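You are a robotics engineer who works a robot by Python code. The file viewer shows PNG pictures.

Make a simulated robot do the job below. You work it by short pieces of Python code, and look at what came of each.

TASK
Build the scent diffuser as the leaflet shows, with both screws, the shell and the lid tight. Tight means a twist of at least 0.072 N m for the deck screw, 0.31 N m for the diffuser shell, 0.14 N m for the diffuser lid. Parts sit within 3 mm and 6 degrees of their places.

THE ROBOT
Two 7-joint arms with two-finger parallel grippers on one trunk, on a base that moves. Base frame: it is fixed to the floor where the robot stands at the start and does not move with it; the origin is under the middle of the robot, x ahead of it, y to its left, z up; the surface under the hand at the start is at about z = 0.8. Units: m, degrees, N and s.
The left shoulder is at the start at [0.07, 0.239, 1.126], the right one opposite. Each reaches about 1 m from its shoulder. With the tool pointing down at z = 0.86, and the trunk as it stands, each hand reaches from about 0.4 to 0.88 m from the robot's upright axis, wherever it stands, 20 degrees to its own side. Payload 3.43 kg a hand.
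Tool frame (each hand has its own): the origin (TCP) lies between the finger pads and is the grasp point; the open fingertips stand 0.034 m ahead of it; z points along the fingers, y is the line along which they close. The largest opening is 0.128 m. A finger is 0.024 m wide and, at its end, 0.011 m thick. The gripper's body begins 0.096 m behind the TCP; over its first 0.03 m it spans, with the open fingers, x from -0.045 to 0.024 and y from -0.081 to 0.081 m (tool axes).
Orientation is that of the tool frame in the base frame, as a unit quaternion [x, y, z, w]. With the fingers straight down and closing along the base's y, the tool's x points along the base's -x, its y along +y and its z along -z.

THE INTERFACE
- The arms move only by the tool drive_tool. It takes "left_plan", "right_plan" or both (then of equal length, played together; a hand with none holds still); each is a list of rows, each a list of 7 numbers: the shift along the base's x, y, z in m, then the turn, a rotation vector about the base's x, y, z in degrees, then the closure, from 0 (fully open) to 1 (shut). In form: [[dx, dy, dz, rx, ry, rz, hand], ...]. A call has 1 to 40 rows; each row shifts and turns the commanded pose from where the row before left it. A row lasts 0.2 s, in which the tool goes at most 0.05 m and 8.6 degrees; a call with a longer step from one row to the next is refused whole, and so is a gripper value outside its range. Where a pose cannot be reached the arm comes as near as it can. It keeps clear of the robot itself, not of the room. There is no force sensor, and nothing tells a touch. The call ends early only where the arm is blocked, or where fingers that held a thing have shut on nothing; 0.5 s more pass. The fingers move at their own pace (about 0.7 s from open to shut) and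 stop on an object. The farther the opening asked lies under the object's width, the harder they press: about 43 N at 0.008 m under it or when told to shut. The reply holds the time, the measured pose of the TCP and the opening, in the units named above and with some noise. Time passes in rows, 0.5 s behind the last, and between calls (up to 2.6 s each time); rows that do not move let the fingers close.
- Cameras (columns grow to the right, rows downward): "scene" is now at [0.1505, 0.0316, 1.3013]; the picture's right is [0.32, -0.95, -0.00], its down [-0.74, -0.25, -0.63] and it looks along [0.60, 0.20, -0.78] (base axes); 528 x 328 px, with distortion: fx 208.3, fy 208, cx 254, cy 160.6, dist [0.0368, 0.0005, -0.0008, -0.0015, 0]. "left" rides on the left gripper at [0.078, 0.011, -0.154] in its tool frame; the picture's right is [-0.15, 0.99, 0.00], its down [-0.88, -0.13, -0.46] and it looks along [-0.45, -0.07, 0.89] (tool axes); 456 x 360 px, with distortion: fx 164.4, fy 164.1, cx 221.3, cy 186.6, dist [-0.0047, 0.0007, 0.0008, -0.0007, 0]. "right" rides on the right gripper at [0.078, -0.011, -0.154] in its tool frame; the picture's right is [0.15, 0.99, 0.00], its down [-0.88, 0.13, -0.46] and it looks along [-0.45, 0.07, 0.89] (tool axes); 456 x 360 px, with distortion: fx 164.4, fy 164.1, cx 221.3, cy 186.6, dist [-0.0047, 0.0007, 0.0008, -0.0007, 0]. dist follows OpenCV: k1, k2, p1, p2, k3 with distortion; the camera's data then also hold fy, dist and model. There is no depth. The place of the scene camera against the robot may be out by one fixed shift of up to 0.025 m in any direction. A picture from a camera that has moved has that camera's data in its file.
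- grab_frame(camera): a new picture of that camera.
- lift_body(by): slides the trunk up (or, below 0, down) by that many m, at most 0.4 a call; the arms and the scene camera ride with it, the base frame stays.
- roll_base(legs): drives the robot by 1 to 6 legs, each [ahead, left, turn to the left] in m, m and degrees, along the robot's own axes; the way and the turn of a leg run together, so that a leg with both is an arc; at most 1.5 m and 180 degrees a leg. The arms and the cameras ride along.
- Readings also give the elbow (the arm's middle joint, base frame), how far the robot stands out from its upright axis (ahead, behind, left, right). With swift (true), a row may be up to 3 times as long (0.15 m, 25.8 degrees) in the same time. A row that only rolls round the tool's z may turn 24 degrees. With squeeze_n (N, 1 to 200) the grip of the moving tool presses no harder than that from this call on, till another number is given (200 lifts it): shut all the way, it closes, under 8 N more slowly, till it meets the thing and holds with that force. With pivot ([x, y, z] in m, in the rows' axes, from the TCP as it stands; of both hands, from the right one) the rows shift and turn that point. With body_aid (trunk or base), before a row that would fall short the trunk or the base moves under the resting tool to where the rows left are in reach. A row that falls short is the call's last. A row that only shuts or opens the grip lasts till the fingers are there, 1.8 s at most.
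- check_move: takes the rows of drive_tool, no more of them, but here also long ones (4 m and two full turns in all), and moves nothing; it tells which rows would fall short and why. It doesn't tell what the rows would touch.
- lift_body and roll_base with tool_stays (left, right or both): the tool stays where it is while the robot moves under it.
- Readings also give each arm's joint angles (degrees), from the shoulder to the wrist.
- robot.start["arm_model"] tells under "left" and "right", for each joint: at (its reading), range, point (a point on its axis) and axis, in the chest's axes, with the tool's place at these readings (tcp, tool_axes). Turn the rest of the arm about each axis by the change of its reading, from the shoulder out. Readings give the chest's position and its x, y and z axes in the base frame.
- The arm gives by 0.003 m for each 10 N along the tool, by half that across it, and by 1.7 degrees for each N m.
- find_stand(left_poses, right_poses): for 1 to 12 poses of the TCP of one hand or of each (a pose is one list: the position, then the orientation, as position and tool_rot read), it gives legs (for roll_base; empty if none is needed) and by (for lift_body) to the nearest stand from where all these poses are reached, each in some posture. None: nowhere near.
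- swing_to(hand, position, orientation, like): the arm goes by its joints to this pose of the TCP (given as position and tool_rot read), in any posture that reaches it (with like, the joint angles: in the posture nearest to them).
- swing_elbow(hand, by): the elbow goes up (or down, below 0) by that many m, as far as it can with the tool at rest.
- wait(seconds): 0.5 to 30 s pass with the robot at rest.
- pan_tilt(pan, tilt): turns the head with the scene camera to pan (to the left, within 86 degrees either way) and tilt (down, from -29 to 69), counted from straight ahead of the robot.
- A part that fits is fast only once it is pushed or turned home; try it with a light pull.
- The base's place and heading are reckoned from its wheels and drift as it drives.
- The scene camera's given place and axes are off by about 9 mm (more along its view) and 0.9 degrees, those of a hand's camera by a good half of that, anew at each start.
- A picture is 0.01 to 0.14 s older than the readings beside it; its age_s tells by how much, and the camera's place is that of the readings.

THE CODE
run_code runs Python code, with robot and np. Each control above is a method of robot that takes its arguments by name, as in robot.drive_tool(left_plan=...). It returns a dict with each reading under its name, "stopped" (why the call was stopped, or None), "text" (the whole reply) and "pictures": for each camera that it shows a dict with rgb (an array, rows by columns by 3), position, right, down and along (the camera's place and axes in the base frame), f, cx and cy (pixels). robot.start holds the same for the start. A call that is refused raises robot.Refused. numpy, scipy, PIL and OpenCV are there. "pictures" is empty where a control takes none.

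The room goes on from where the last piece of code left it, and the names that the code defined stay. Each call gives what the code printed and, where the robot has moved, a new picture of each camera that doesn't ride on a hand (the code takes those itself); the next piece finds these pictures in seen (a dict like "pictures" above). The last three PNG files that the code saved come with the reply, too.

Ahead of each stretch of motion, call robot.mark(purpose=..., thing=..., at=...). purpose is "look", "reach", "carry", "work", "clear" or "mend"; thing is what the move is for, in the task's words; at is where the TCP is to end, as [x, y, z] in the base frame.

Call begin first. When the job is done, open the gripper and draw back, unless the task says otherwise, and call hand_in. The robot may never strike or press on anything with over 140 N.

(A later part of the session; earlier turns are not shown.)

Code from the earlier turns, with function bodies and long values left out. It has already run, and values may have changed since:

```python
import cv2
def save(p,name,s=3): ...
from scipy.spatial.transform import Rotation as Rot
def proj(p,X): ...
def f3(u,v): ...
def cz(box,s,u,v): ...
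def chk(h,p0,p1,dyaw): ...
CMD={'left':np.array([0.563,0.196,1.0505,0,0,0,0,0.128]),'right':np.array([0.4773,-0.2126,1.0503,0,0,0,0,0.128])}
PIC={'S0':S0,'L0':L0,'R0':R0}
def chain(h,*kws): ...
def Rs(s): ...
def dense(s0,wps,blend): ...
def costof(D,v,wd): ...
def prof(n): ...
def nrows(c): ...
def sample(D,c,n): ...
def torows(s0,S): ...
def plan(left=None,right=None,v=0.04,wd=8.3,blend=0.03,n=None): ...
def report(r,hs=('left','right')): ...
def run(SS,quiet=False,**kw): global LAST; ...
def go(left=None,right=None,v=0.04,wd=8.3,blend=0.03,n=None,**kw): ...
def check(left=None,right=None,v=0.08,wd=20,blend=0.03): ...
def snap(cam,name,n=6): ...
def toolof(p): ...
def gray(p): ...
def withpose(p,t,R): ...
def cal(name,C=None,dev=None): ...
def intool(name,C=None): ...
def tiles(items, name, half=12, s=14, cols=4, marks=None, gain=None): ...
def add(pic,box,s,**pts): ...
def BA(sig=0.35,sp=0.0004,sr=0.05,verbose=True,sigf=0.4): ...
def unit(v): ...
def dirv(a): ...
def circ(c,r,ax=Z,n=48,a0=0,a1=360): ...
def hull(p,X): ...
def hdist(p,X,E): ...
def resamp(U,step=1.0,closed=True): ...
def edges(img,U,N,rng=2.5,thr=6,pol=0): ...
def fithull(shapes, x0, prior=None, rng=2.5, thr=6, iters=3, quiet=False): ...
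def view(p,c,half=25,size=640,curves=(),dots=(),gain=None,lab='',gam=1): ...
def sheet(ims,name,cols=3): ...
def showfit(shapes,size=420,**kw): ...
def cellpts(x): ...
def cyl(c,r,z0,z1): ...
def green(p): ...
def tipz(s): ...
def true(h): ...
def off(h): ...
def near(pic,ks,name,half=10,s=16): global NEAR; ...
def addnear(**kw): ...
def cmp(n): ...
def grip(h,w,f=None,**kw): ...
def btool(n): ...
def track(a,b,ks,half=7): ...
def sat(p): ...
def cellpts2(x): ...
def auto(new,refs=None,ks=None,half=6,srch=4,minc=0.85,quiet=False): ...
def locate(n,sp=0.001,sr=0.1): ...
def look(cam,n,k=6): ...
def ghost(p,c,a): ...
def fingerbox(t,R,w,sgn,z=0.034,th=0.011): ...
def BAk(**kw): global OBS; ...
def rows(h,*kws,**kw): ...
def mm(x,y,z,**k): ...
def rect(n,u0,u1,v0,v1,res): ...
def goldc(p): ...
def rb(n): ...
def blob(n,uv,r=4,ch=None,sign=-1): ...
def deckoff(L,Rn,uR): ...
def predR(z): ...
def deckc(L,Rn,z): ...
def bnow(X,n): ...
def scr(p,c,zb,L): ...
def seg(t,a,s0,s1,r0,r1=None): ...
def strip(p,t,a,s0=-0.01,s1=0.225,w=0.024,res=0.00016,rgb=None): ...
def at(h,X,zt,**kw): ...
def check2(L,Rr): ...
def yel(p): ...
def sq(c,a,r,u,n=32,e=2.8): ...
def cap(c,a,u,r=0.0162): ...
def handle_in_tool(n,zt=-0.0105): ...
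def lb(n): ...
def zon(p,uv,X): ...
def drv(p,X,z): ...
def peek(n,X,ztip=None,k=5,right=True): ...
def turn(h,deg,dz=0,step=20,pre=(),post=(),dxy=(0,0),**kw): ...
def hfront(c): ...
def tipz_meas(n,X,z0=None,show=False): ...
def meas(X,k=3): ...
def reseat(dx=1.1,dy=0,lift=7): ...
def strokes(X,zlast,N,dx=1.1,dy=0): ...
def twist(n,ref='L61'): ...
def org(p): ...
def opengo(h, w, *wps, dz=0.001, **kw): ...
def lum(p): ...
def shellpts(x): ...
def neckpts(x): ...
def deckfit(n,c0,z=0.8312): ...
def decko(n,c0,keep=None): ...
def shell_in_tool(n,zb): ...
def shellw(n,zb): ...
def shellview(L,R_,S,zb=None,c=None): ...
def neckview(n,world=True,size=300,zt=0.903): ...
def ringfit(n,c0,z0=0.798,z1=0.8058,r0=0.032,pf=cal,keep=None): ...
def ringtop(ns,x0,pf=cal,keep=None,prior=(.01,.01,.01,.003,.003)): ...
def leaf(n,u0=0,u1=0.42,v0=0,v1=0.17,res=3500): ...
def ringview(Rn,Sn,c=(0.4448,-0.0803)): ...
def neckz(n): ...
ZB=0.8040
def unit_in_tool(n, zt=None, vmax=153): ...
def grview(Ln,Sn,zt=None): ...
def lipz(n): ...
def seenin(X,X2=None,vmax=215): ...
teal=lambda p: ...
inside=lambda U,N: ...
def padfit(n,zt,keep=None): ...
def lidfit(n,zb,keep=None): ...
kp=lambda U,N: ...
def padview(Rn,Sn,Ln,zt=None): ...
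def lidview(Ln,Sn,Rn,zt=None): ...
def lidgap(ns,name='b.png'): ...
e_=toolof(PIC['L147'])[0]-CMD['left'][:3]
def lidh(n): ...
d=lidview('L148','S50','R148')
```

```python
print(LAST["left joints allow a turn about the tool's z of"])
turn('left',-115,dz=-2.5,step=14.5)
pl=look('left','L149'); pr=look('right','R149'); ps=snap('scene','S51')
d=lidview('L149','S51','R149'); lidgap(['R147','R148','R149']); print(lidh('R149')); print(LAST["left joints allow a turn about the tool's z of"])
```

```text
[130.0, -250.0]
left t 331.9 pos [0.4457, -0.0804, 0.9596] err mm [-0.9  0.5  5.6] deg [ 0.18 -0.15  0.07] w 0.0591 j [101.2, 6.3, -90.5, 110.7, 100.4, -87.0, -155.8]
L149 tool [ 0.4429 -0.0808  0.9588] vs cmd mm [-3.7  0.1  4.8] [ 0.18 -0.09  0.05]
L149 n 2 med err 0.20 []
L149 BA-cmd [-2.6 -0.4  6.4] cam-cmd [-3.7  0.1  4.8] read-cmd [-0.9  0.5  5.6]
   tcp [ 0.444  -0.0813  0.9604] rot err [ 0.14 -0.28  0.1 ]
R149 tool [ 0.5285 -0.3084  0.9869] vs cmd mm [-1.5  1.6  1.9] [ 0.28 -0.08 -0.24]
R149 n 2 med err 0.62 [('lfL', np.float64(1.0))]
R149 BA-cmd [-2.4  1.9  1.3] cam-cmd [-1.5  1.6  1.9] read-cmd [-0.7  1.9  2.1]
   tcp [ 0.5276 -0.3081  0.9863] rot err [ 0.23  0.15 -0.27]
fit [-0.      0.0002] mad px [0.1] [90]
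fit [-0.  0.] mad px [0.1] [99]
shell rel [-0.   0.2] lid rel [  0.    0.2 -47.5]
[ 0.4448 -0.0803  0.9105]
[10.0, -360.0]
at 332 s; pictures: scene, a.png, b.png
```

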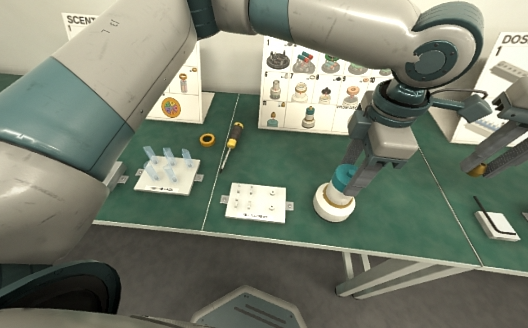

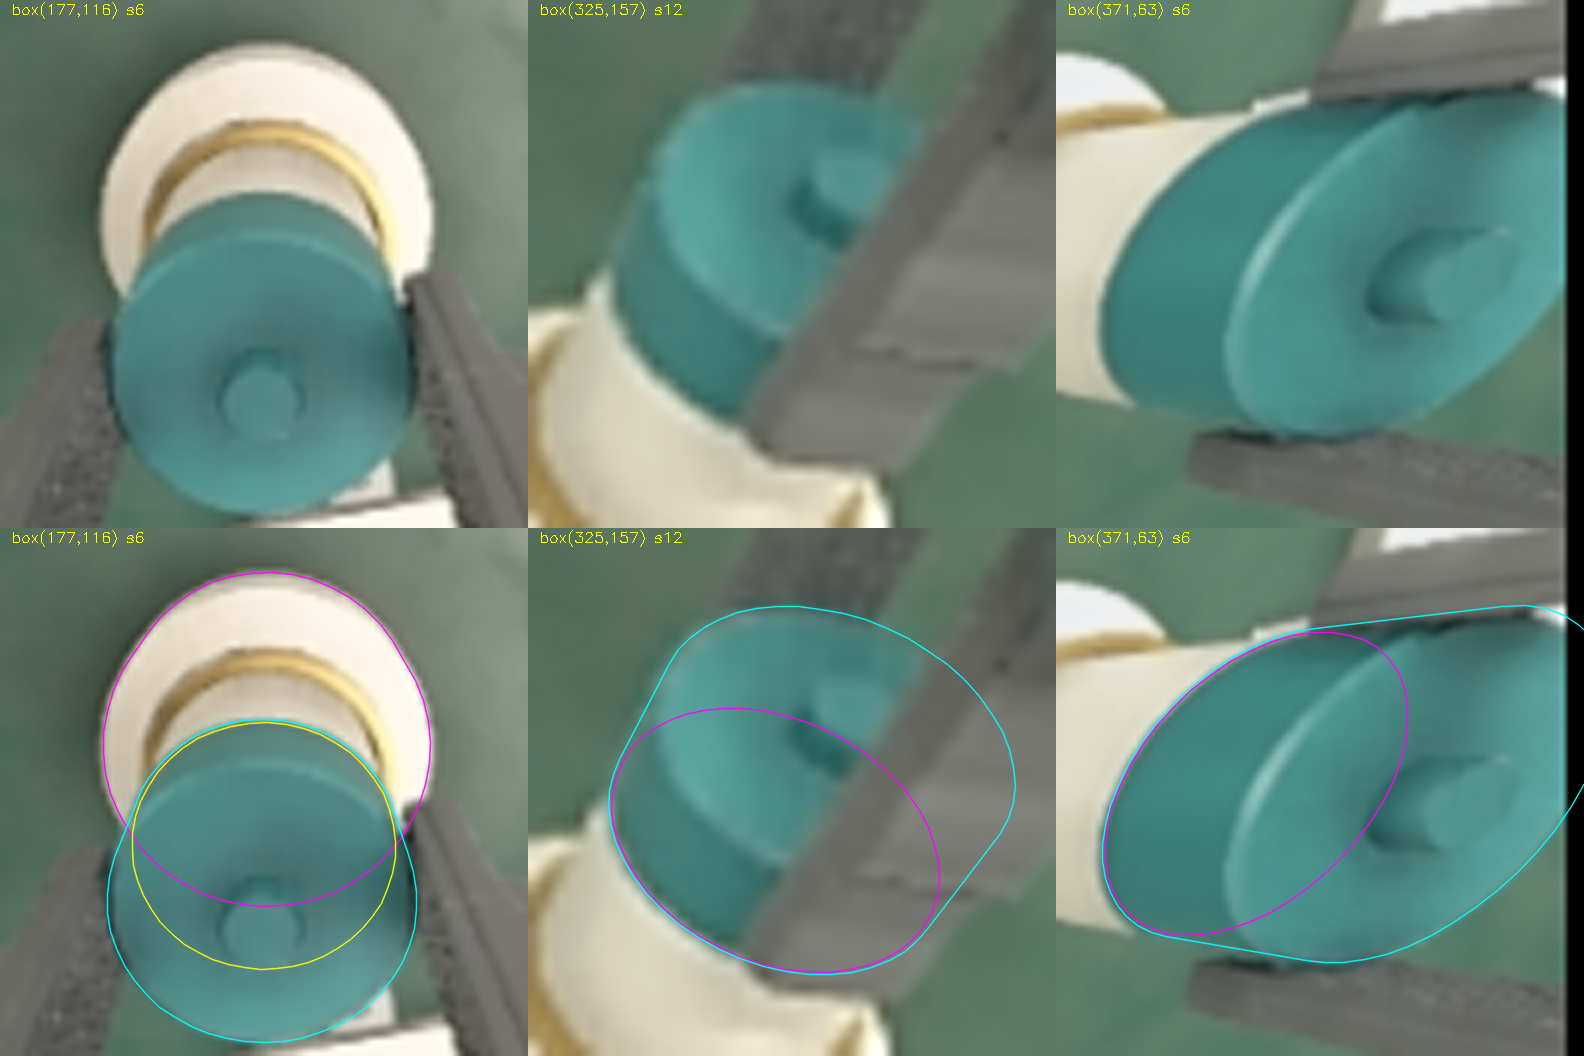

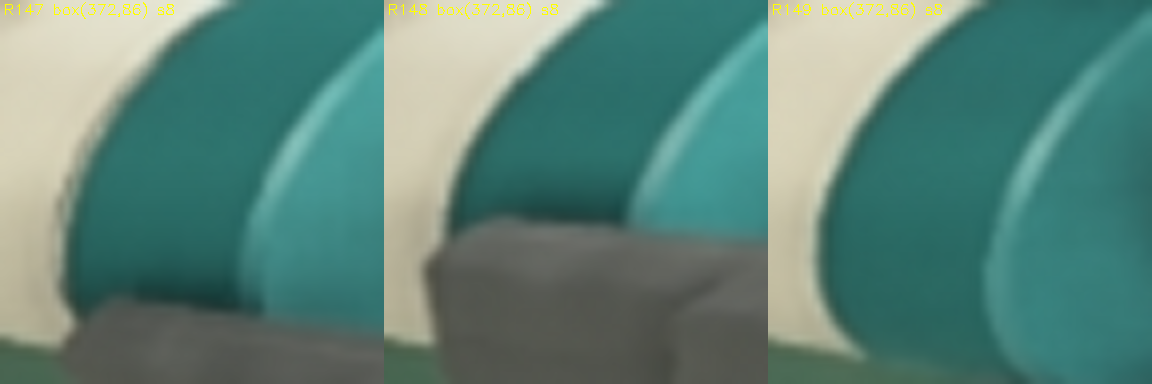

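```python
turn('left',184,step=23,pre=[mm(0,0,5),dict(w=0.078)],post=[dict(),dict(w=0)])
pl=look('left','L150')
turn('left',-45,dz=-0.5,step=15,pre=[mm(0,0,-5)])
pl=look('left','L151'); pr=look('right','R151'); ps=snap('scene','S52')
d=lidview('L151','S52','R151'); print(lidh('R151'))
```

```text
left t 335.6 pos [0.4455, -0.0809, 0.9572] err mm [-1.1  0.  -1.8] deg [ 0.05  0.25 -0.19] w 0.0591 j [114.7, 4.6, -104.8, 110.7, 109.8, -70.6, 23.1]
L150 tool [ 0.4454 -0.0818  0.9596] vs cmd mm [-1.2 -0.9  0.6] [ 0.06  0.25 -0.26]
L150 n 5 med err 0.13 []
L150 BA-cmd [-1.3  0.1 -0.1] cam-cmd [-1.2 -0.9  0.6] read-cmd [-1.1  0.  -1.8]
   tcp [ 0.4453 -0.0808  0.9589] rot err [ 0.11  0.25 -0.32]
left t 337.0 pos [0.4456, -0.0806, 0.9565] err mm [-1.   0.3  3. ] deg [-0.11  0.2  -0.18] w 0.0591 j [110.1, 5.8, -100.2, 110.8, 106.3, -75.6, -20.0]
L151 tool [ 0.4449 -0.0804  0.958 ] vs cmd mm [-1.7  0.5  4.5] [-0.19  0.17 -0.13]
L151 n 8 med err 0.23 []
L151 BA-cmd [-1.5  0.6  4.1] cam-cmd [-1.7  0.5  4.5] read-cmd [-1.   0.3  3. ]
   tcp [ 0.4451 -0.0803  0.9576] rot err [-0.01  0.24 -0.11]
R151 tool [ 0.529  -0.3083  0.9886] vs cmd mm [-1.   1.7  3.6] [ 0.21 -0.08 -0.09]
R151 n 2 med err 0.58 [('lfL', np.float64(0.9))]
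R151 BA-cmd [-1.8  1.7  2.6] cam-cmd [-1.   1.7  3.6] read-cmd [-2.6  1.1  1.6]
   tcp [ 0.5282 -0.3083  0.9876] rot err [ 0.12  0.19 -0.14]
fit [-0.0005 -0.0005] mad px [0.1] [89]
fit [-0.0008  0.0001] mad px [0.3] [98]
shell rel [-0.5 -0.5] lid rel [ -0.5  -0.9 -47.5]
[ 0.4455 -0.08    0.9113]
at 337 s; pictures: scene, a.png
```

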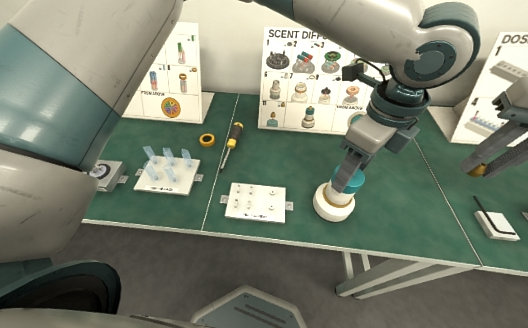

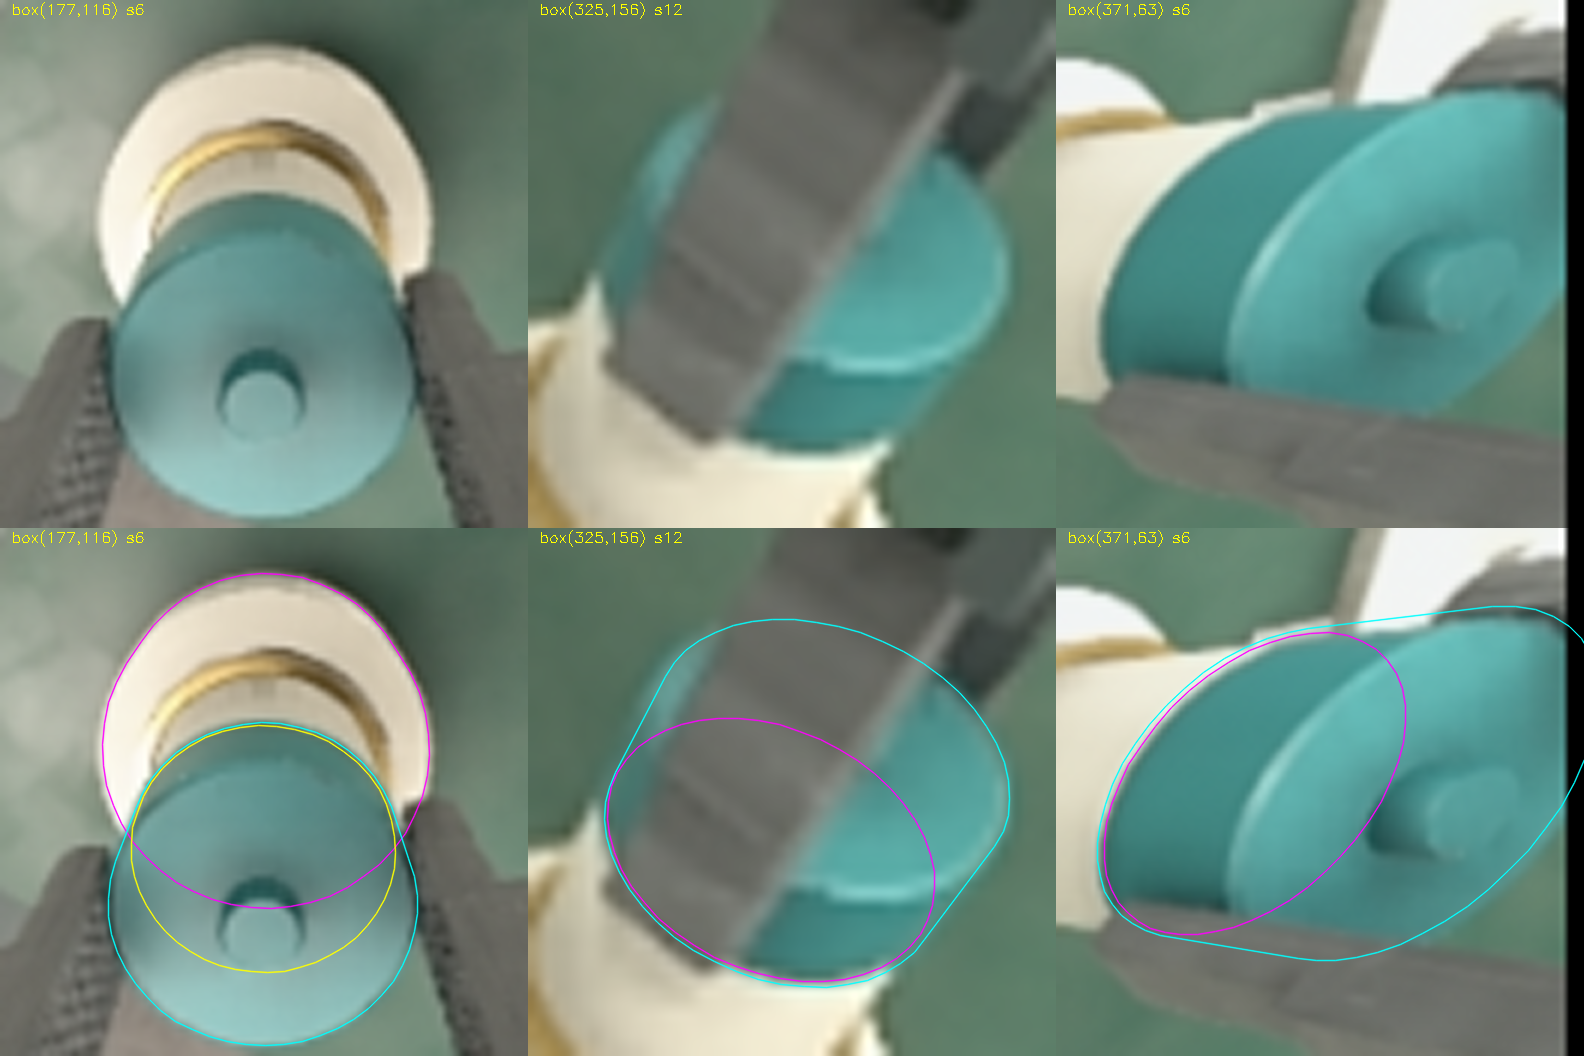

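```python
def lag(n): return np.degrees((Rot.from_matrix(toolof(PIC[n])[1])*Rs(PIC[n]['cmd']['left']).inv()).as_rotvec())[2]
turn('left',-60,dz=-2.0,step=12)
pl=look('left','L152'); pr=look('right','R152'); ps=snap('scene','S53')
d=lidview('L152','S53','R152'); print(lidh('R152'),lag('L152'))
```

```text
left t 338.6 pos [0.4452, -0.0805, 0.956] err mm [-1.4  0.4  4.5] deg [0.  0.  0.2] w 0.0591 j [105.9, 6.3, -95.7, 110.9, 103.4, -80.8, -78.1]
L152 tool [ 0.4435 -0.0805  0.9571] vs cmd mm [-3.1  0.4  5.6] [-0.03  0.04  0.08]
L152 n 10 med err 0.26 []
L152 BA-cmd [-1.9  0.2  6.3] cam-cmd [-3.1  0.4  5.6] read-cmd [-1.4  0.4  4.5]
   tcp [ 0.4447 -0.0807  0.9578] rot err [0.04 0.01 0.07]
R152 tool [ 0.5292 -0.3081  0.9886] vs cmd mm [-0.8  1.9  3.6] [ 0.21 -0.06 -0.09]
R152 n 2 med err 0.57 [('lfL', np.float64(0.9))]
R152 BA-cmd [-1.6  1.9  2.6] cam-cmd [-0.8  1.9  3.6] read-cmd [-2.3  1.3  1.6]
   tcp [ 0.5284 -0.3081  0.9876] rot err [ 0.11  0.2  -0.14]
fit [-0.      0.0002] mad px [0.1] [90]
fit [-0.0008 -0.0002] mad px [0.31] [98]
shell rel [-0.   0.2] lid rel [ -0.9   0.2 -47.5]
[ 0.4454 -0.0801  0.9087] 0.08480907616254936
at 339 s; pictures: scene, a.png
```

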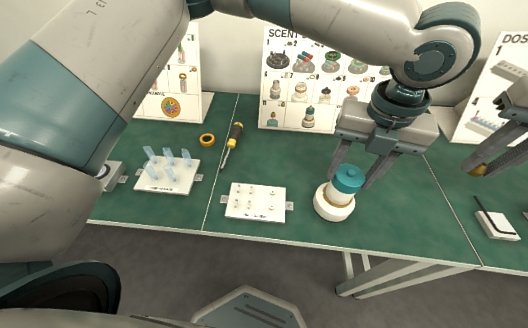

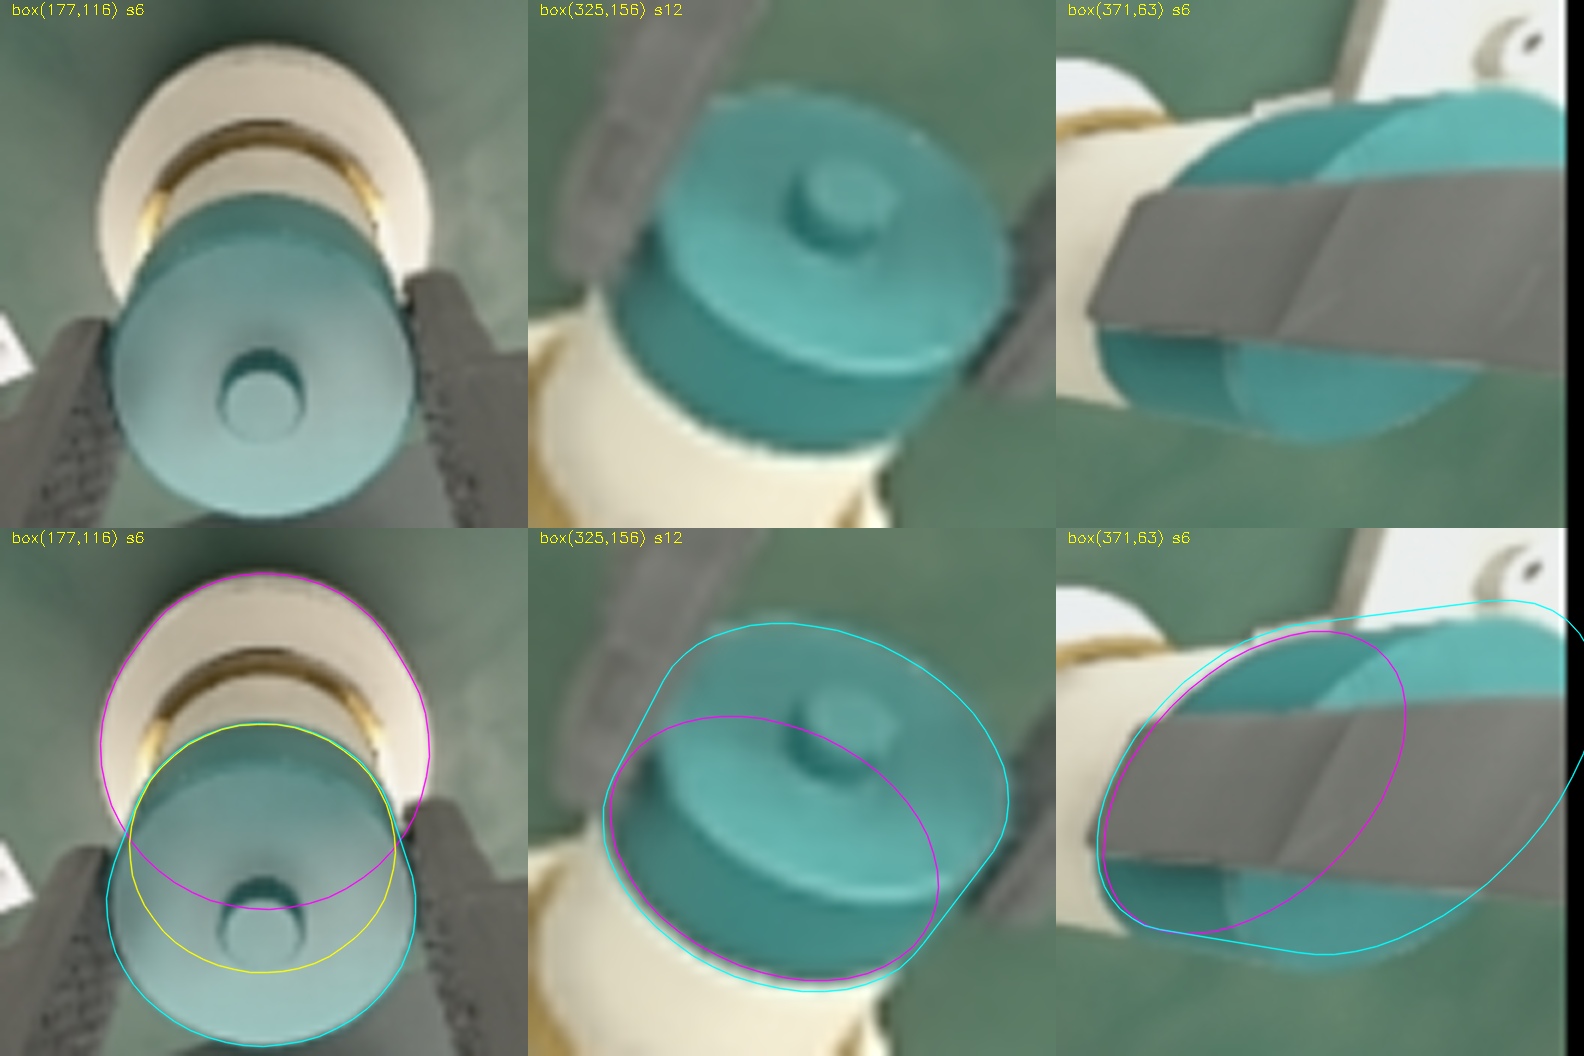

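```python
k=153
for deg in (36,22,20):
    turn('left',-deg,dz=-0.5,step=12)
    snap('left',f'L{k}'); l=lag(f'L{k}'); print(CMD['left'][3],round(l,2)); k+=1
    if l>0.45: break
pr=look('right','R153'); ps=snap('scene','S54'); d=lidview(f'L{k-1}','S54','R153'); print(lidh('R153'))
```

```text
left t 339.8 pos [0.4445, -0.0799, 0.9567] err mm [-2.1  1.   5.7] deg [ 0.11 -0.04  0.06] w 0.0591 j [103.7, 6.4, -93.4, 110.8, 102.0, -83.4, -113.6]
L153 tool [ 0.4424 -0.0803  0.9581] vs cmd mm [-4.2  0.6  7.1] [0.03 0.02 0.22]
-217.0 0.22
left t 340.8 pos [0.4447, -0.08, 0.9566] err mm [-1.9  0.9  6.1] deg [0.06 0.1  0.08] w 0.0591 j [101.9, 6.5, -91.6, 110.7, 100.9, -85.6, -135.2]
L154 tool [ 0.4433 -0.0807  0.9571] vs cmd mm [-3.3  0.2  6.6] [0.   0.1  0.27]
-239.0 0.27
left t 341.8 pos [0.4446, -0.08, 0.9564] err mm [-2.   0.9  6.4] deg [0.  0.  0.2] w 0.0591 j [101.2, 6.4, -91.1, 110.8, 100.3, -86.3, -155.0]
L155 tool [ 0.4439 -0.08    0.9569] vs cmd mm [-2.7  0.9  6.9] [ 0.02 -0.02  0.04]
-259.0 0.04
R153 tool [ 0.5293 -0.3079  0.9887] vs cmd mm [-0.7  2.1  3.7] [ 0.2  -0.08 -0.08]
R153 n 2 med err 0.67 [('lfL', np.float64(1.1))]
R153 BA-cmd [-1.5  1.9  2.6] cam-cmd [-0.7  2.1  3.7] read-cmd [-2.3  1.5  1.7]
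   tcp [ 0.5285 -0.3081  0.9876] rot err [ 0.1   0.21 -0.15]
fit [0.0002 0.0002] mad px [0.1] [90]
fit [-0.0004 -0.    ] mad px [0.1] [98]
shell rel [0.2 0.2] lid rel [ -0.1   0.4 -47.5]
[ 0.4457 -0.0803  0.9095]
at 342 s; pictures: scene, a.png
```

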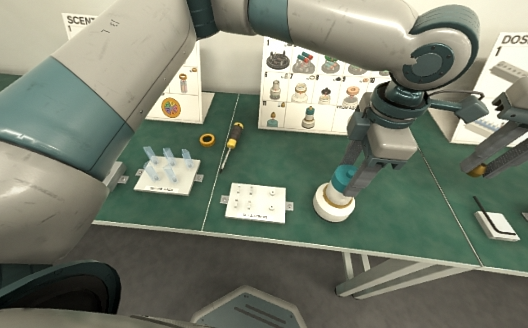

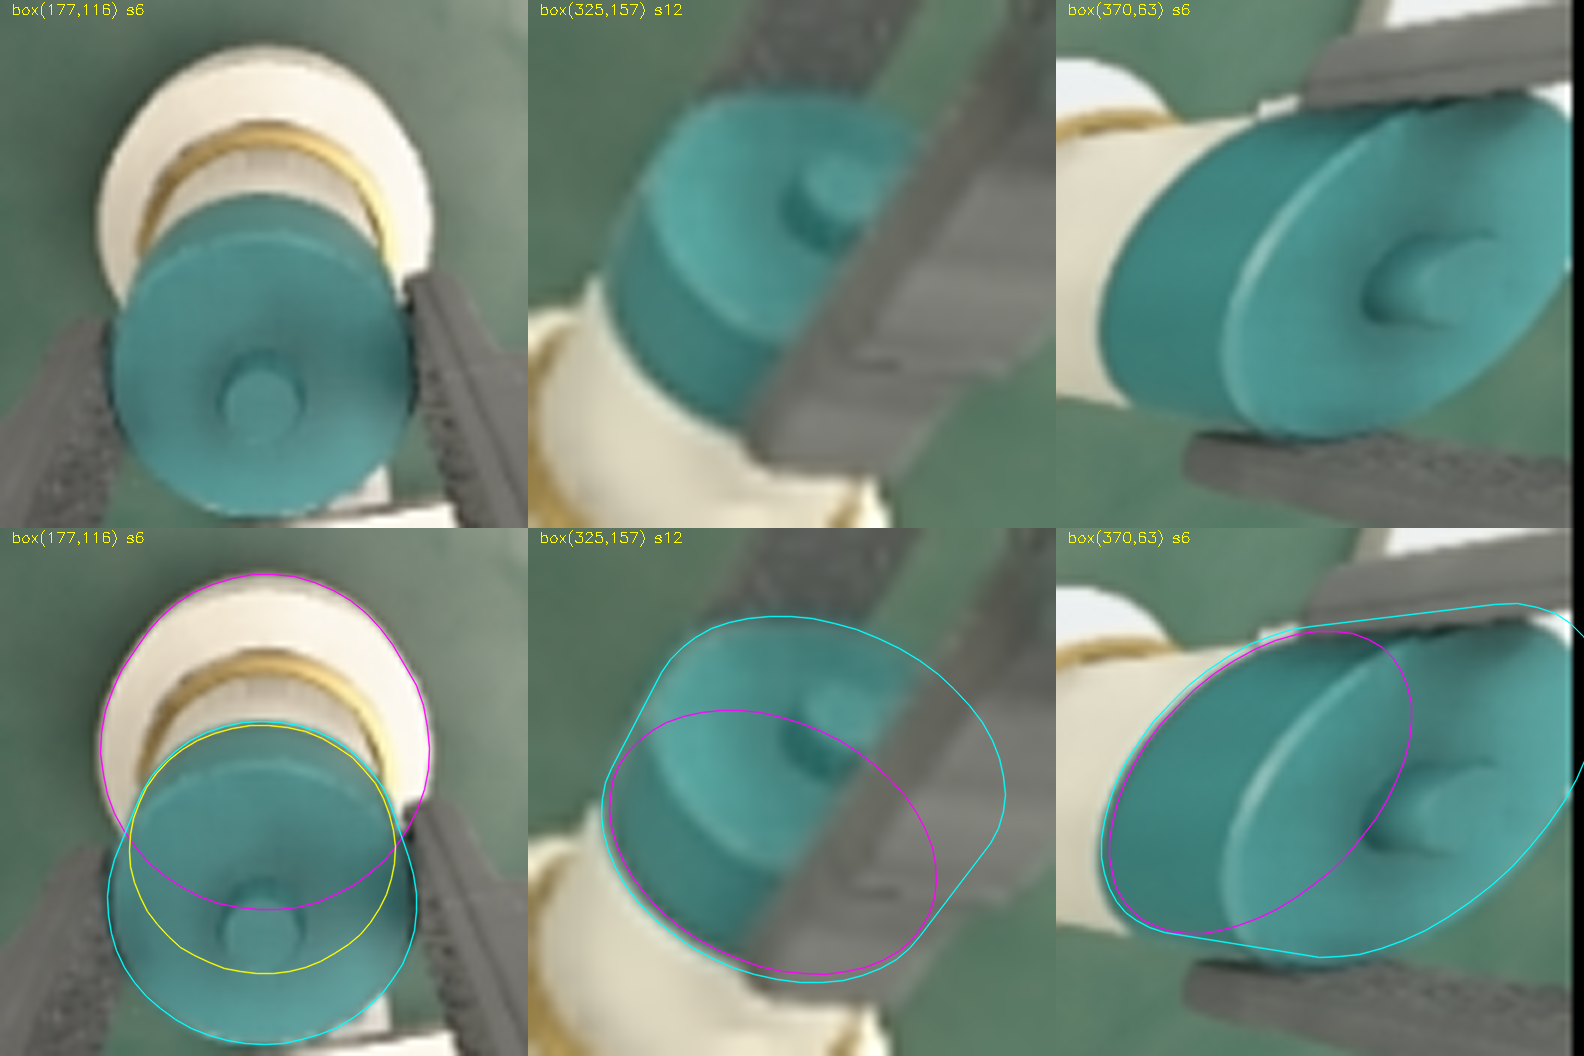

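```python
def prof(n,zs=np.arange(0.900,0.925,0.00025),r=0.0287,angs=(-100,-40)):
    p=cal(n); u=unit(np.diff(proj(p,np.array([[0.4445,-0.0806,0.90],[0.4445,-0.0806,0.85]])),axis=0)[0])
    s=[dict(p=p,f=lambda x:cyl(x,0.0464,ZB,ZB+0.033),img=lum(p),pol=-1,thr=20,rng=4,keep=lambda U,N:N@u>-0.2)]
    c=fithull(s,[0.4445,-0.0806],[.01]*2,quiet=True); a=np.radians(np.linspace(*angs,120))
    A,Zz=np.meshgrid(a,zs[::-1]); P=np.stack([c[0]+r*np.cos(A),c[1]+r*np.sin(A),Zz],-1)
    Q=proj(p,P.reshape(-1,3)).reshape(*A.shape,2).astype(np.float32)
    im=np.clip(cv2.remap(p['rgb'].astype(np.float32),Q[...,0],Q[...,1],cv2.INTER_CUBIC),0,255).astype(np.uint8)
    im=cv2.resize(im,None,fx=2,fy=4); cv2.putText(im,n,(3,14),0,0.5,(255,0,0),1)
    for z in (0.905,0.91,0.915): y=int((zs[-1]-z)/0.00025*4); cv2.line(im,(0,y),(12,y),(255,0,0))
    return im
sheet([prof(n,angs=(-140,-60)) for n in ('R145','R146','R147','R148','R149','R151','R153')],'a.png',7)
ims=[]
for n in ('R147','R148','R149','R151','R152','R153'):
    g=lum(PIC[n]); hp=g-cv2.GaussianBlur(g,(0,0),2.0); q={'rgb':np.repeat(np.clip(128+hp*20,0,255)[...,None],3,2)}
    ims.append(view(q,(360,104),44,540,lab=n))
sheet(ims,'b.png',3)
```

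```text
at 342 s; pictures: a.png, b.png
```

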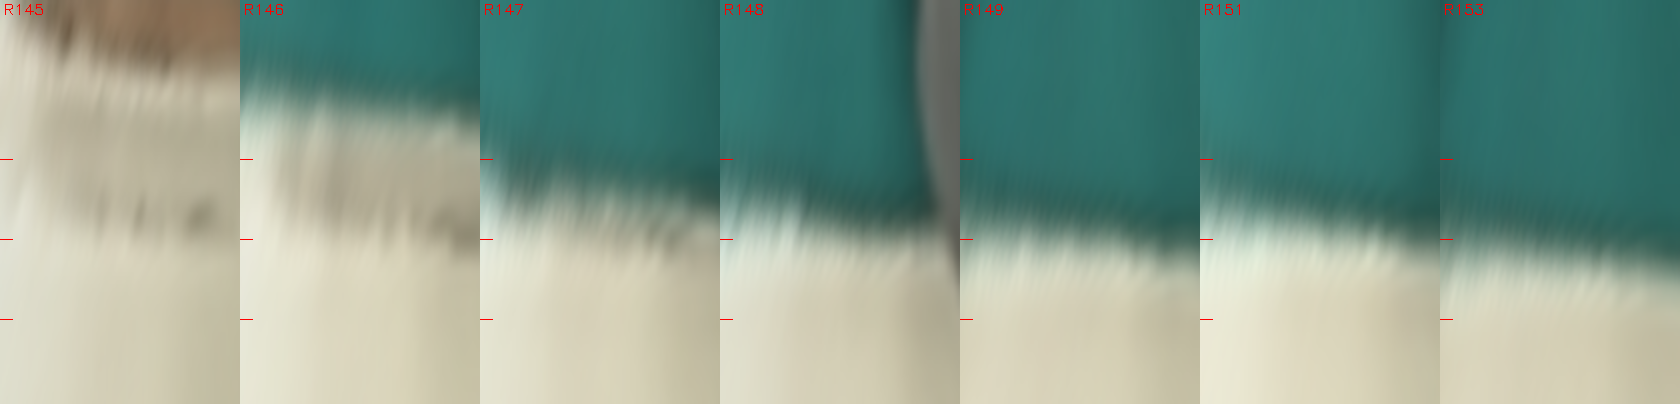

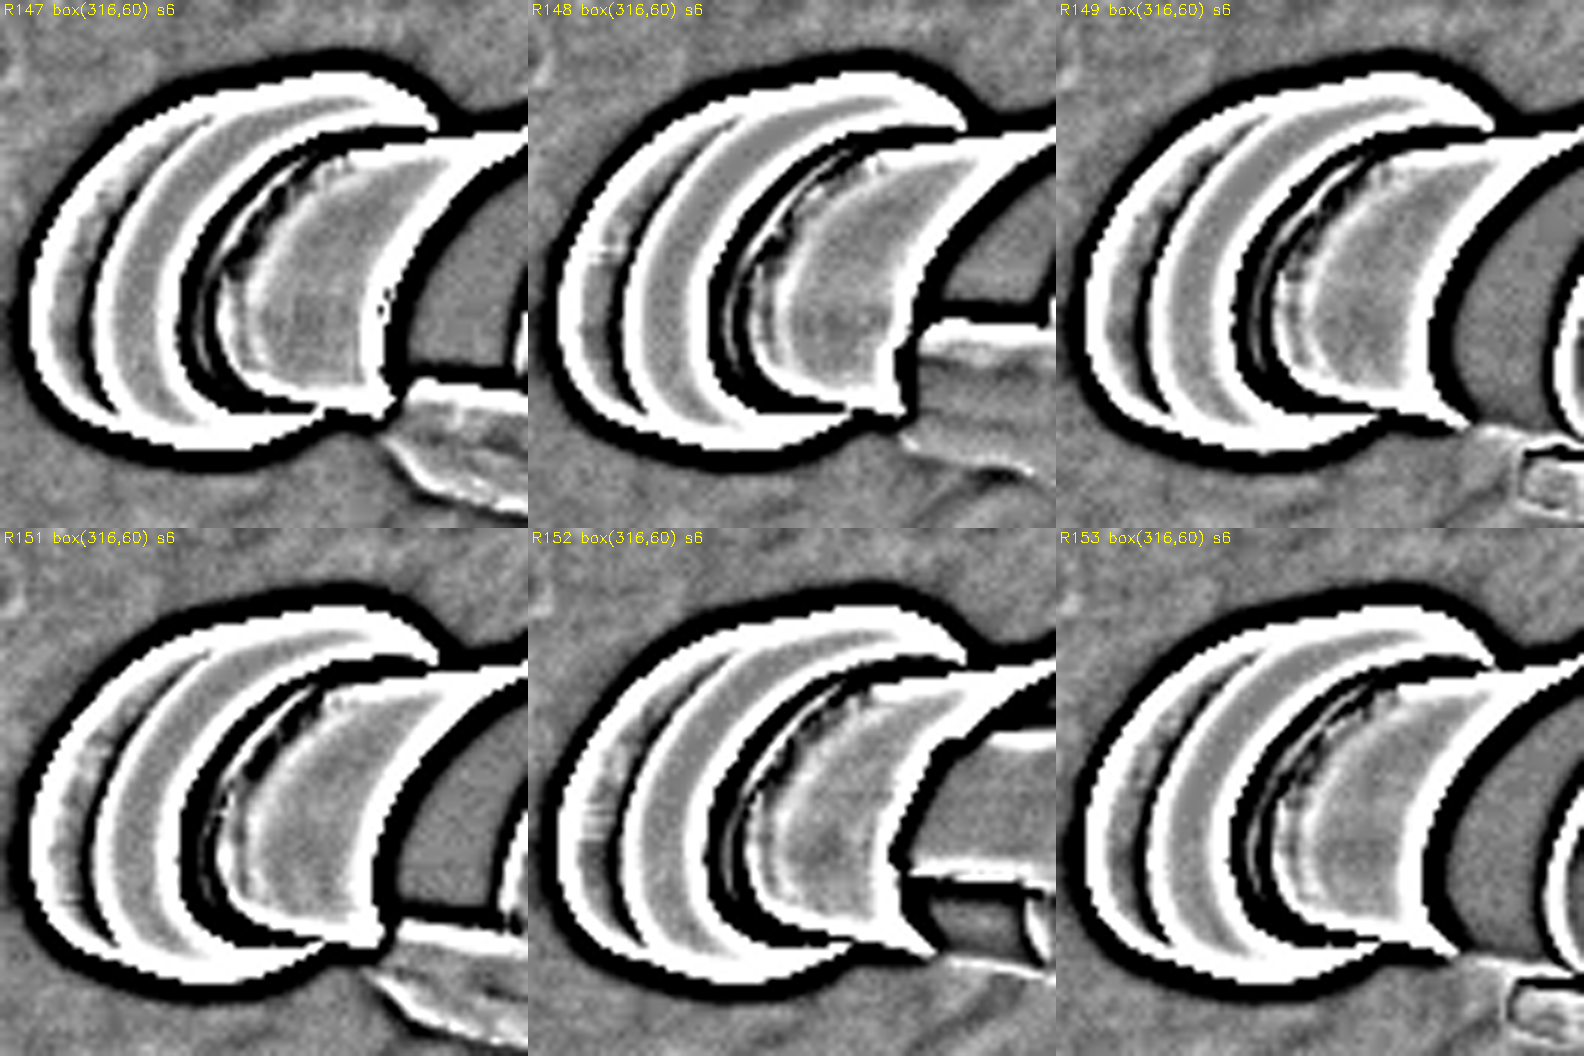

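```python
turn('left',138,step=23,pre=[mm(0,0,6),dict(w=0.078)],post=[dict(),dict(w=0)])
snap('left','L156'); print(lag('L156'))
k=157
for i,deg in enumerate((40,24,24,24,24)):
    turn('left',-deg,dz=-0.3,step=12,pre=[mm(0,0,-6)] if i==0 else [])
    snap('left',f'L{k}'); l=lag(f'L{k}'); print(CMD['left'][3],round(l,2)); k+=1
    if l>0.45: break
pr=look('right','R157'); ps=snap('scene','S55'); d=lidview(f'L{k-1}','S55','R157'); print(lidh('R157'))
```

```text
left t 345.2 pos [0.4443, -0.0798, 0.9555] err mm [-2.3  1.1 -0.5] deg [ 0.2   0.11 -0.08] w 0.0587 j [110.9, 5.4, -101.2, 110.8, 106.9, -74.7, -20.1]
L156 tool [ 0.4441 -0.082   0.9555] vs cmd mm [-2.5 -1.1 -0.5] [ 0.08  0.32 -0.16]
-0.15919674553272353
left t 346.8 pos [0.4444, -0.0796, 0.955] err mm [-2.2  1.3  5.3] deg [0.21 0.15 0.34] w 0.0587 j [107.7, 5.9, -97.9, 110.6, 104.7, -78.6, -58.6]
L157 tool [ 0.4441 -0.082   0.9557] vs cmd mm [-2.5 -1.1  6. ] [0.13 0.21 0.48]
-161.0 0.48
R157 tool [ 0.5292 -0.308   0.9886] vs cmd mm [-0.8  2.   3.6] [ 0.2  -0.07 -0.08]
R157 n 2 med err 0.59 [('lfL', np.float64(0.9))]
R157 BA-cmd [-1.6  1.9  2.6] cam-cmd [-0.8  2.   3.6] read-cmd [-2.8  0.7  3.7]
   tcp [ 0.5284 -0.3081  0.9876] rot err [ 0.11  0.18 -0.13]
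fit [-0.0004 -0.0001] mad px [0.1] [90]
fit [-0.0016 -0.    ] mad px [0.5] [99]
shell rel [-0.4 -0.1] lid rel [ -1.7  -0.4 -47.5]
[ 0.4457 -0.0802  0.9101]
at 347 s; pictures: scene, a.png
```

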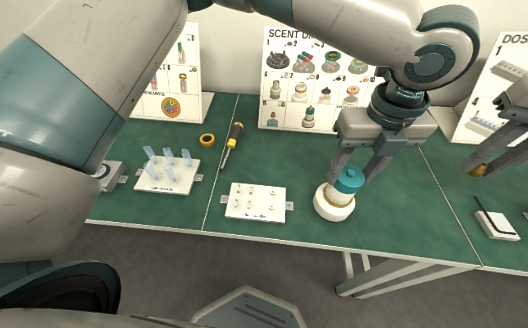

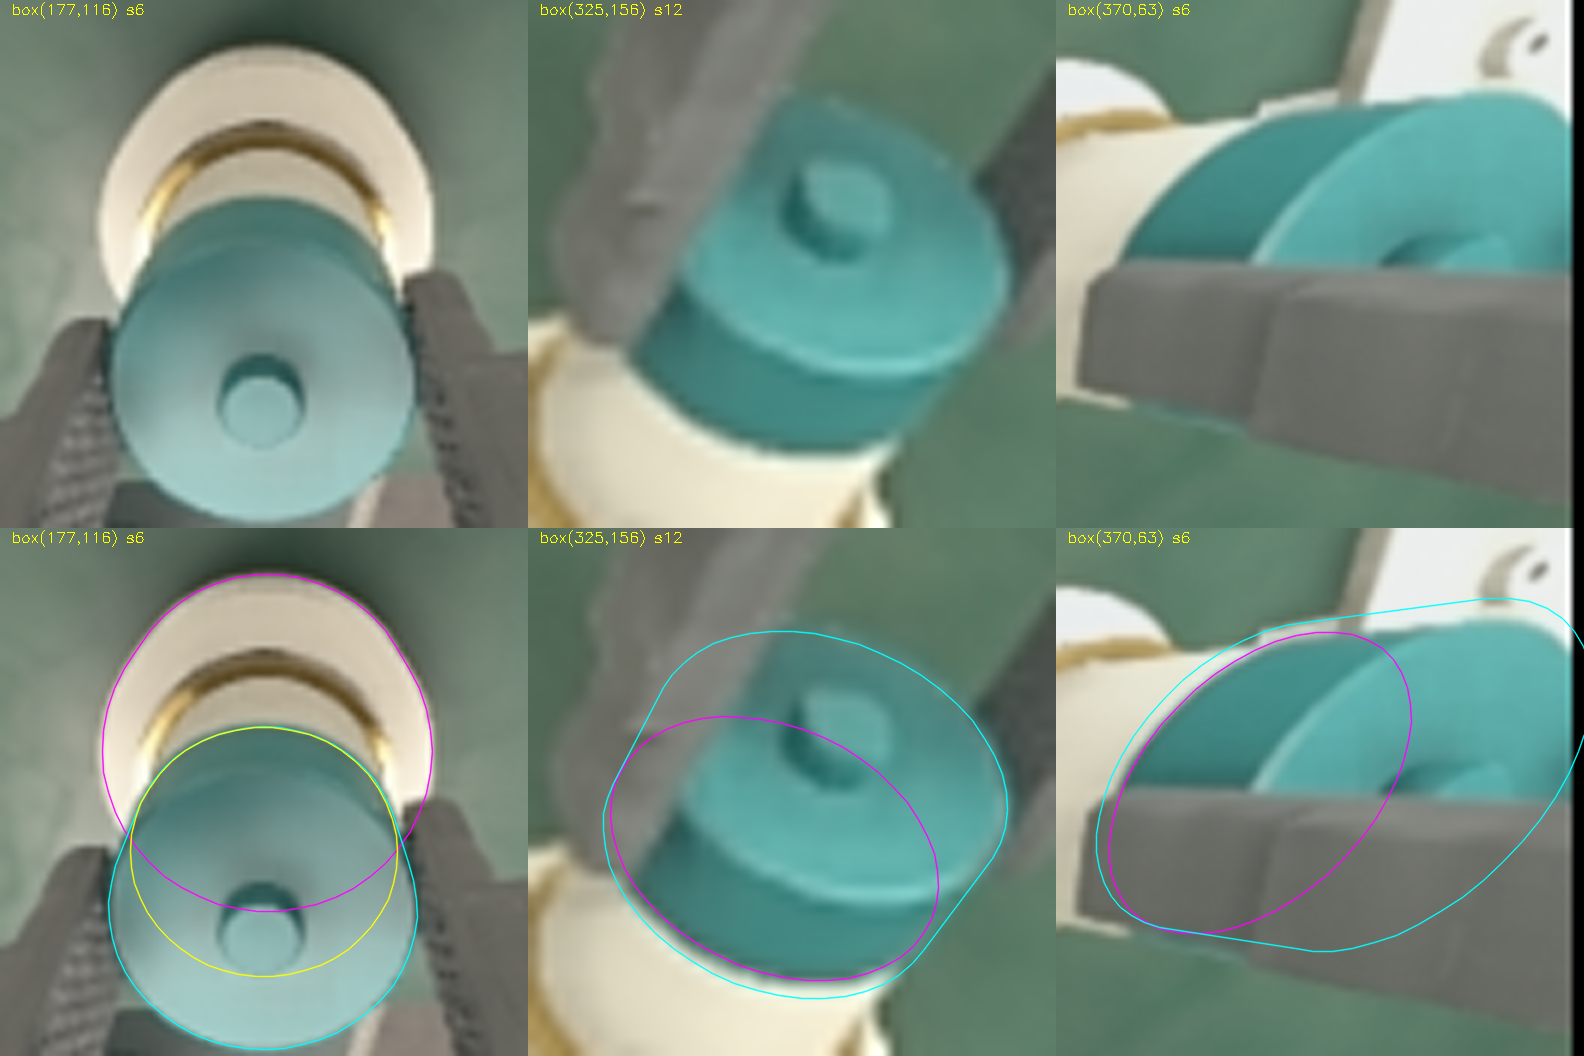

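```python
turn('left',-15,dz=-0.5,step=5)
pl=look('left','L158'); print(lag('L158'))
```

```text
left t 348.0 pos [0.4462, -0.0814, 0.9547] err mm [-0.4 -0.5  5.5] deg [ 0.   -0.11  1.16] w 0.0587 j [106.3, 6.0, -96.5, 110.7, 103.4, -80.0, -72.2]
L158 tool [ 0.4428 -0.0818  0.9564] vs cmd mm [-3.8 -0.9  7.2] [ 0.01 -0.04  1.26]
L158 n 10 med err 0.21 [('c1', np.float64(4.1))]
L158 BA-cmd [ 0.2 -1.3  6.8] cam-cmd [-3.8 -0.9  7.2] read-cmd [-0.4 -0.5  5.5]
   tcp [ 0.4468 -0.0822  0.956 ] rot err [-0.01 -0.09  1.25]
1.2610912901419817
at 348 s; pictures: scene
```

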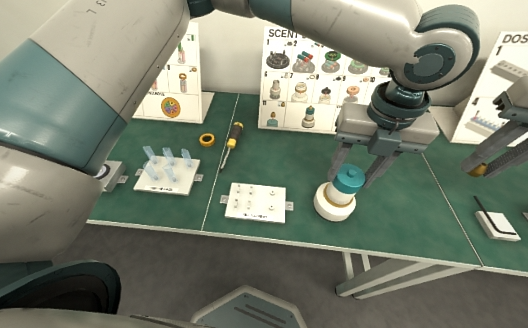

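```python
robot.mark(purpose='clear',thing='diffuser lid',at=[0.48,0.17,1.01])
rows('left',mm(0,0,6,yaw=CMD['left'][3]+1),dict(w=0.08))
robot.mark(purpose='carry',thing='nozzle',at=[0.445,-0.081,0.982])
SL=plan(left=[dict(z=1.012),dict(p=[0.48,0.17,1.01],yaw=-170)],v=0.04,blend=0.018)['left']
SR=plan(right=[dict(p=[0.4482,-0.0815,1.012],yaw=20),dict(z=0.996)],v=0.035,blend=0.012)['right']
SR=np.vstack([np.tile(CMD['right'],(3,1)),SR]); SL=np.vstack([SL,np.tile(SL[-1],(len(SR)-len(SL),1))])
print(np.round(np.linalg.norm(SL[:,:2]-SR[:,:2],axis=1),3)); print(np.round(SL[:3,:4],4))
txt=robot.check_move(left_plan=torows(CMD['left'],SL),right_plan=torows(CMD['right'],SR))['text']; print(len(SL),txt[:500])
if txt.startswith('every'):
    r=run({'left':SL,'right':SR})
    pl=look('left','L159'); pr=look('right','R159'); ps=snap('scene','S56')
    save(PIC['L159'],'a.png',2); save(PIC['R159'],'b.png',2)
```

```text
left t 348.9 pos [0.4457, -0.0815, 0.9536] err mm [-0.9 -0.6 -1.6] deg [ 0.12 -0.11 -0.41] w 0.0797 j [106.3, 6.1, -96.4, 111.0, 103.4, -80.1, -72.5]
Traceback (most recent call last):
  File "code6", line 51, in plan
    n=max([nrows(c) for c in C.values()]+[n or 1])
           ~~~~~^^^
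  File "code6", line 37, in nrows
    while prof(n).sum()<c[-1]-1e-5: n+=1
          ~~~~^^^
  File "code166", line 3, in prof
    p=cal(n); u=unit(np.diff(proj(p,np.array([[0.4445,-0.0806,0.90],[0.4445,-0.0806,0.85]])),axis=0)[0])
  File "code8", line 7, in cal
    p=PIC[name]; c=(C or CAL)[p['cam']]; R=Rof(p)
      ~~~^^^^^^
KeyError: 1
at 349 s; pictures: scene
```

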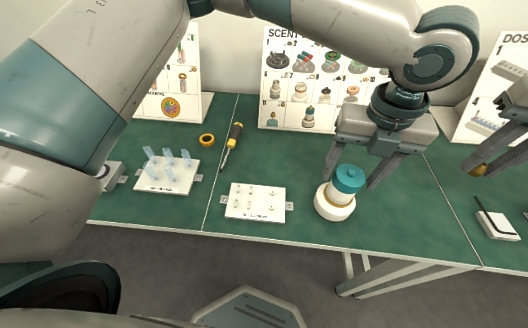

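```python
def prof(n):
    w=np.ones(n)
    if n>=5: w[0]=.4; w[1]=.8; w[-1]=.3; w[-2]=.7
    elif n>=3: w[0]=.7; w[-1]=.5
    return w
robot.mark(purpose='carry',thing='nozzle',at=[0.445,-0.081,0.982])
SL=plan(left=[dict(z=1.012),dict(p=[0.48,0.17,1.01],yaw=-170)],v=0.04,blend=0.018)['left']
SR=plan(right=[dict(p=[0.4482,-0.0815,1.012],yaw=20),dict(z=0.996)],v=0.035,blend=0.012)['right']
SR=np.vstack([np.tile(CMD['right'],(3,1)),SR]); SL=np.vstack([SL,np.tile(SL[-1],(len(SR)-len(SL),1))])
print(np.round(np.linalg.norm(SL[:,:2]-SR[:,:2],axis=1),3)); print(np.round(SL[:3,:4],4)); print(np.round(SR[-4:,:4],4))
txt=robot.check_move(left_plan=torows(CMD['left'],SL),right_plan=torows(CMD['right'],SR))['text']; print(len(SL),txt[:500])
ok=all((s_[2]>0.992) or np.linalg.norm(s_[:2]-CMD['left'][:2])<0.003 for s_ in SL)
if txt.startswith('every') and ok:
    r=run({'left':SL,'right':SR})
    pl=look('left','L159'); pr=look('right','R159'); ps=snap('scene','S56')
    save(PIC['L159'],'a.png',2); save(PIC['R159'],'b.png',2)
```

```text
[0.244 0.244 0.272 0.294 0.304 0.309 0.314 0.321 0.317 0.299 0.271 0.254 0.254]
[[   0.4466   -0.0809    0.97   -175.    ]
 [   0.4467   -0.0804    0.9995 -174.9899]
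 [   0.4507   -0.0498    1.0118 -174.3805]]
[[ 0.4651 -0.1287  1.0064 14.8411]
 [ 0.4546 -0.0994  1.0099 18.0413]
 [ 0.4482 -0.0815  1.0054 19.9973]
 [ 0.4482 -0.0815  0.996  20.    ]]
13 every row is in reach
left t 352.7 pos [0.4796, 0.1701, 1.0095] err mm [-0.4  0.1 -0.5] deg [-0.01  0.11 -0.13] w 0.0797 j [110.5, 41.4, -94.6, 123.3, 107.6, -89.1, -89.0]
right t 352.7 pos [0.4458, -0.082, 0.9986] err mm [-2.4 -0.5  2.6] deg [-0.15  0.21 -0.42] w 0.0236 j [104.6, 29.0, -87.5, 125.0, -74.1, 90.6, -103.2]
L159 tool [0.4777 0.1693 1.0108] vs cmd mm [-2.3 -0.7  0.8] [-0.01  0.11 -0.31]
L159 n 12 med err 0.22 [('c4', np.float64(0.9)), ('lfL', np.float64(1.3))]
L159 BA-cmd [-1.1 -0.5  0.8] cam-cmd [-2.3 -0.7  0.8] read-cmd [-0.4  0.1 -0.5]
   tcp [0.4789 0.1695 1.0108] rot err [ 0.02  0.08 -0.33]
R159 tool [ 0.4468 -0.0807  0.999 ] vs cmd mm [-1.4  0.8  3. ] [-0.06  0.   -0.33]
R159 n 11 med err 0.27 []
R159 BA-cmd [-3.2  0.4  2.5] cam-cmd [-1.4  0.8  3. ] read-cmd [-2.4 -0.5  2.6]
   tcp [ 0.445  -0.0811  0.9985] rot err [-0.08  0.08 -0.32]
at 353 s; pictures: scene, a.png, b.png
```

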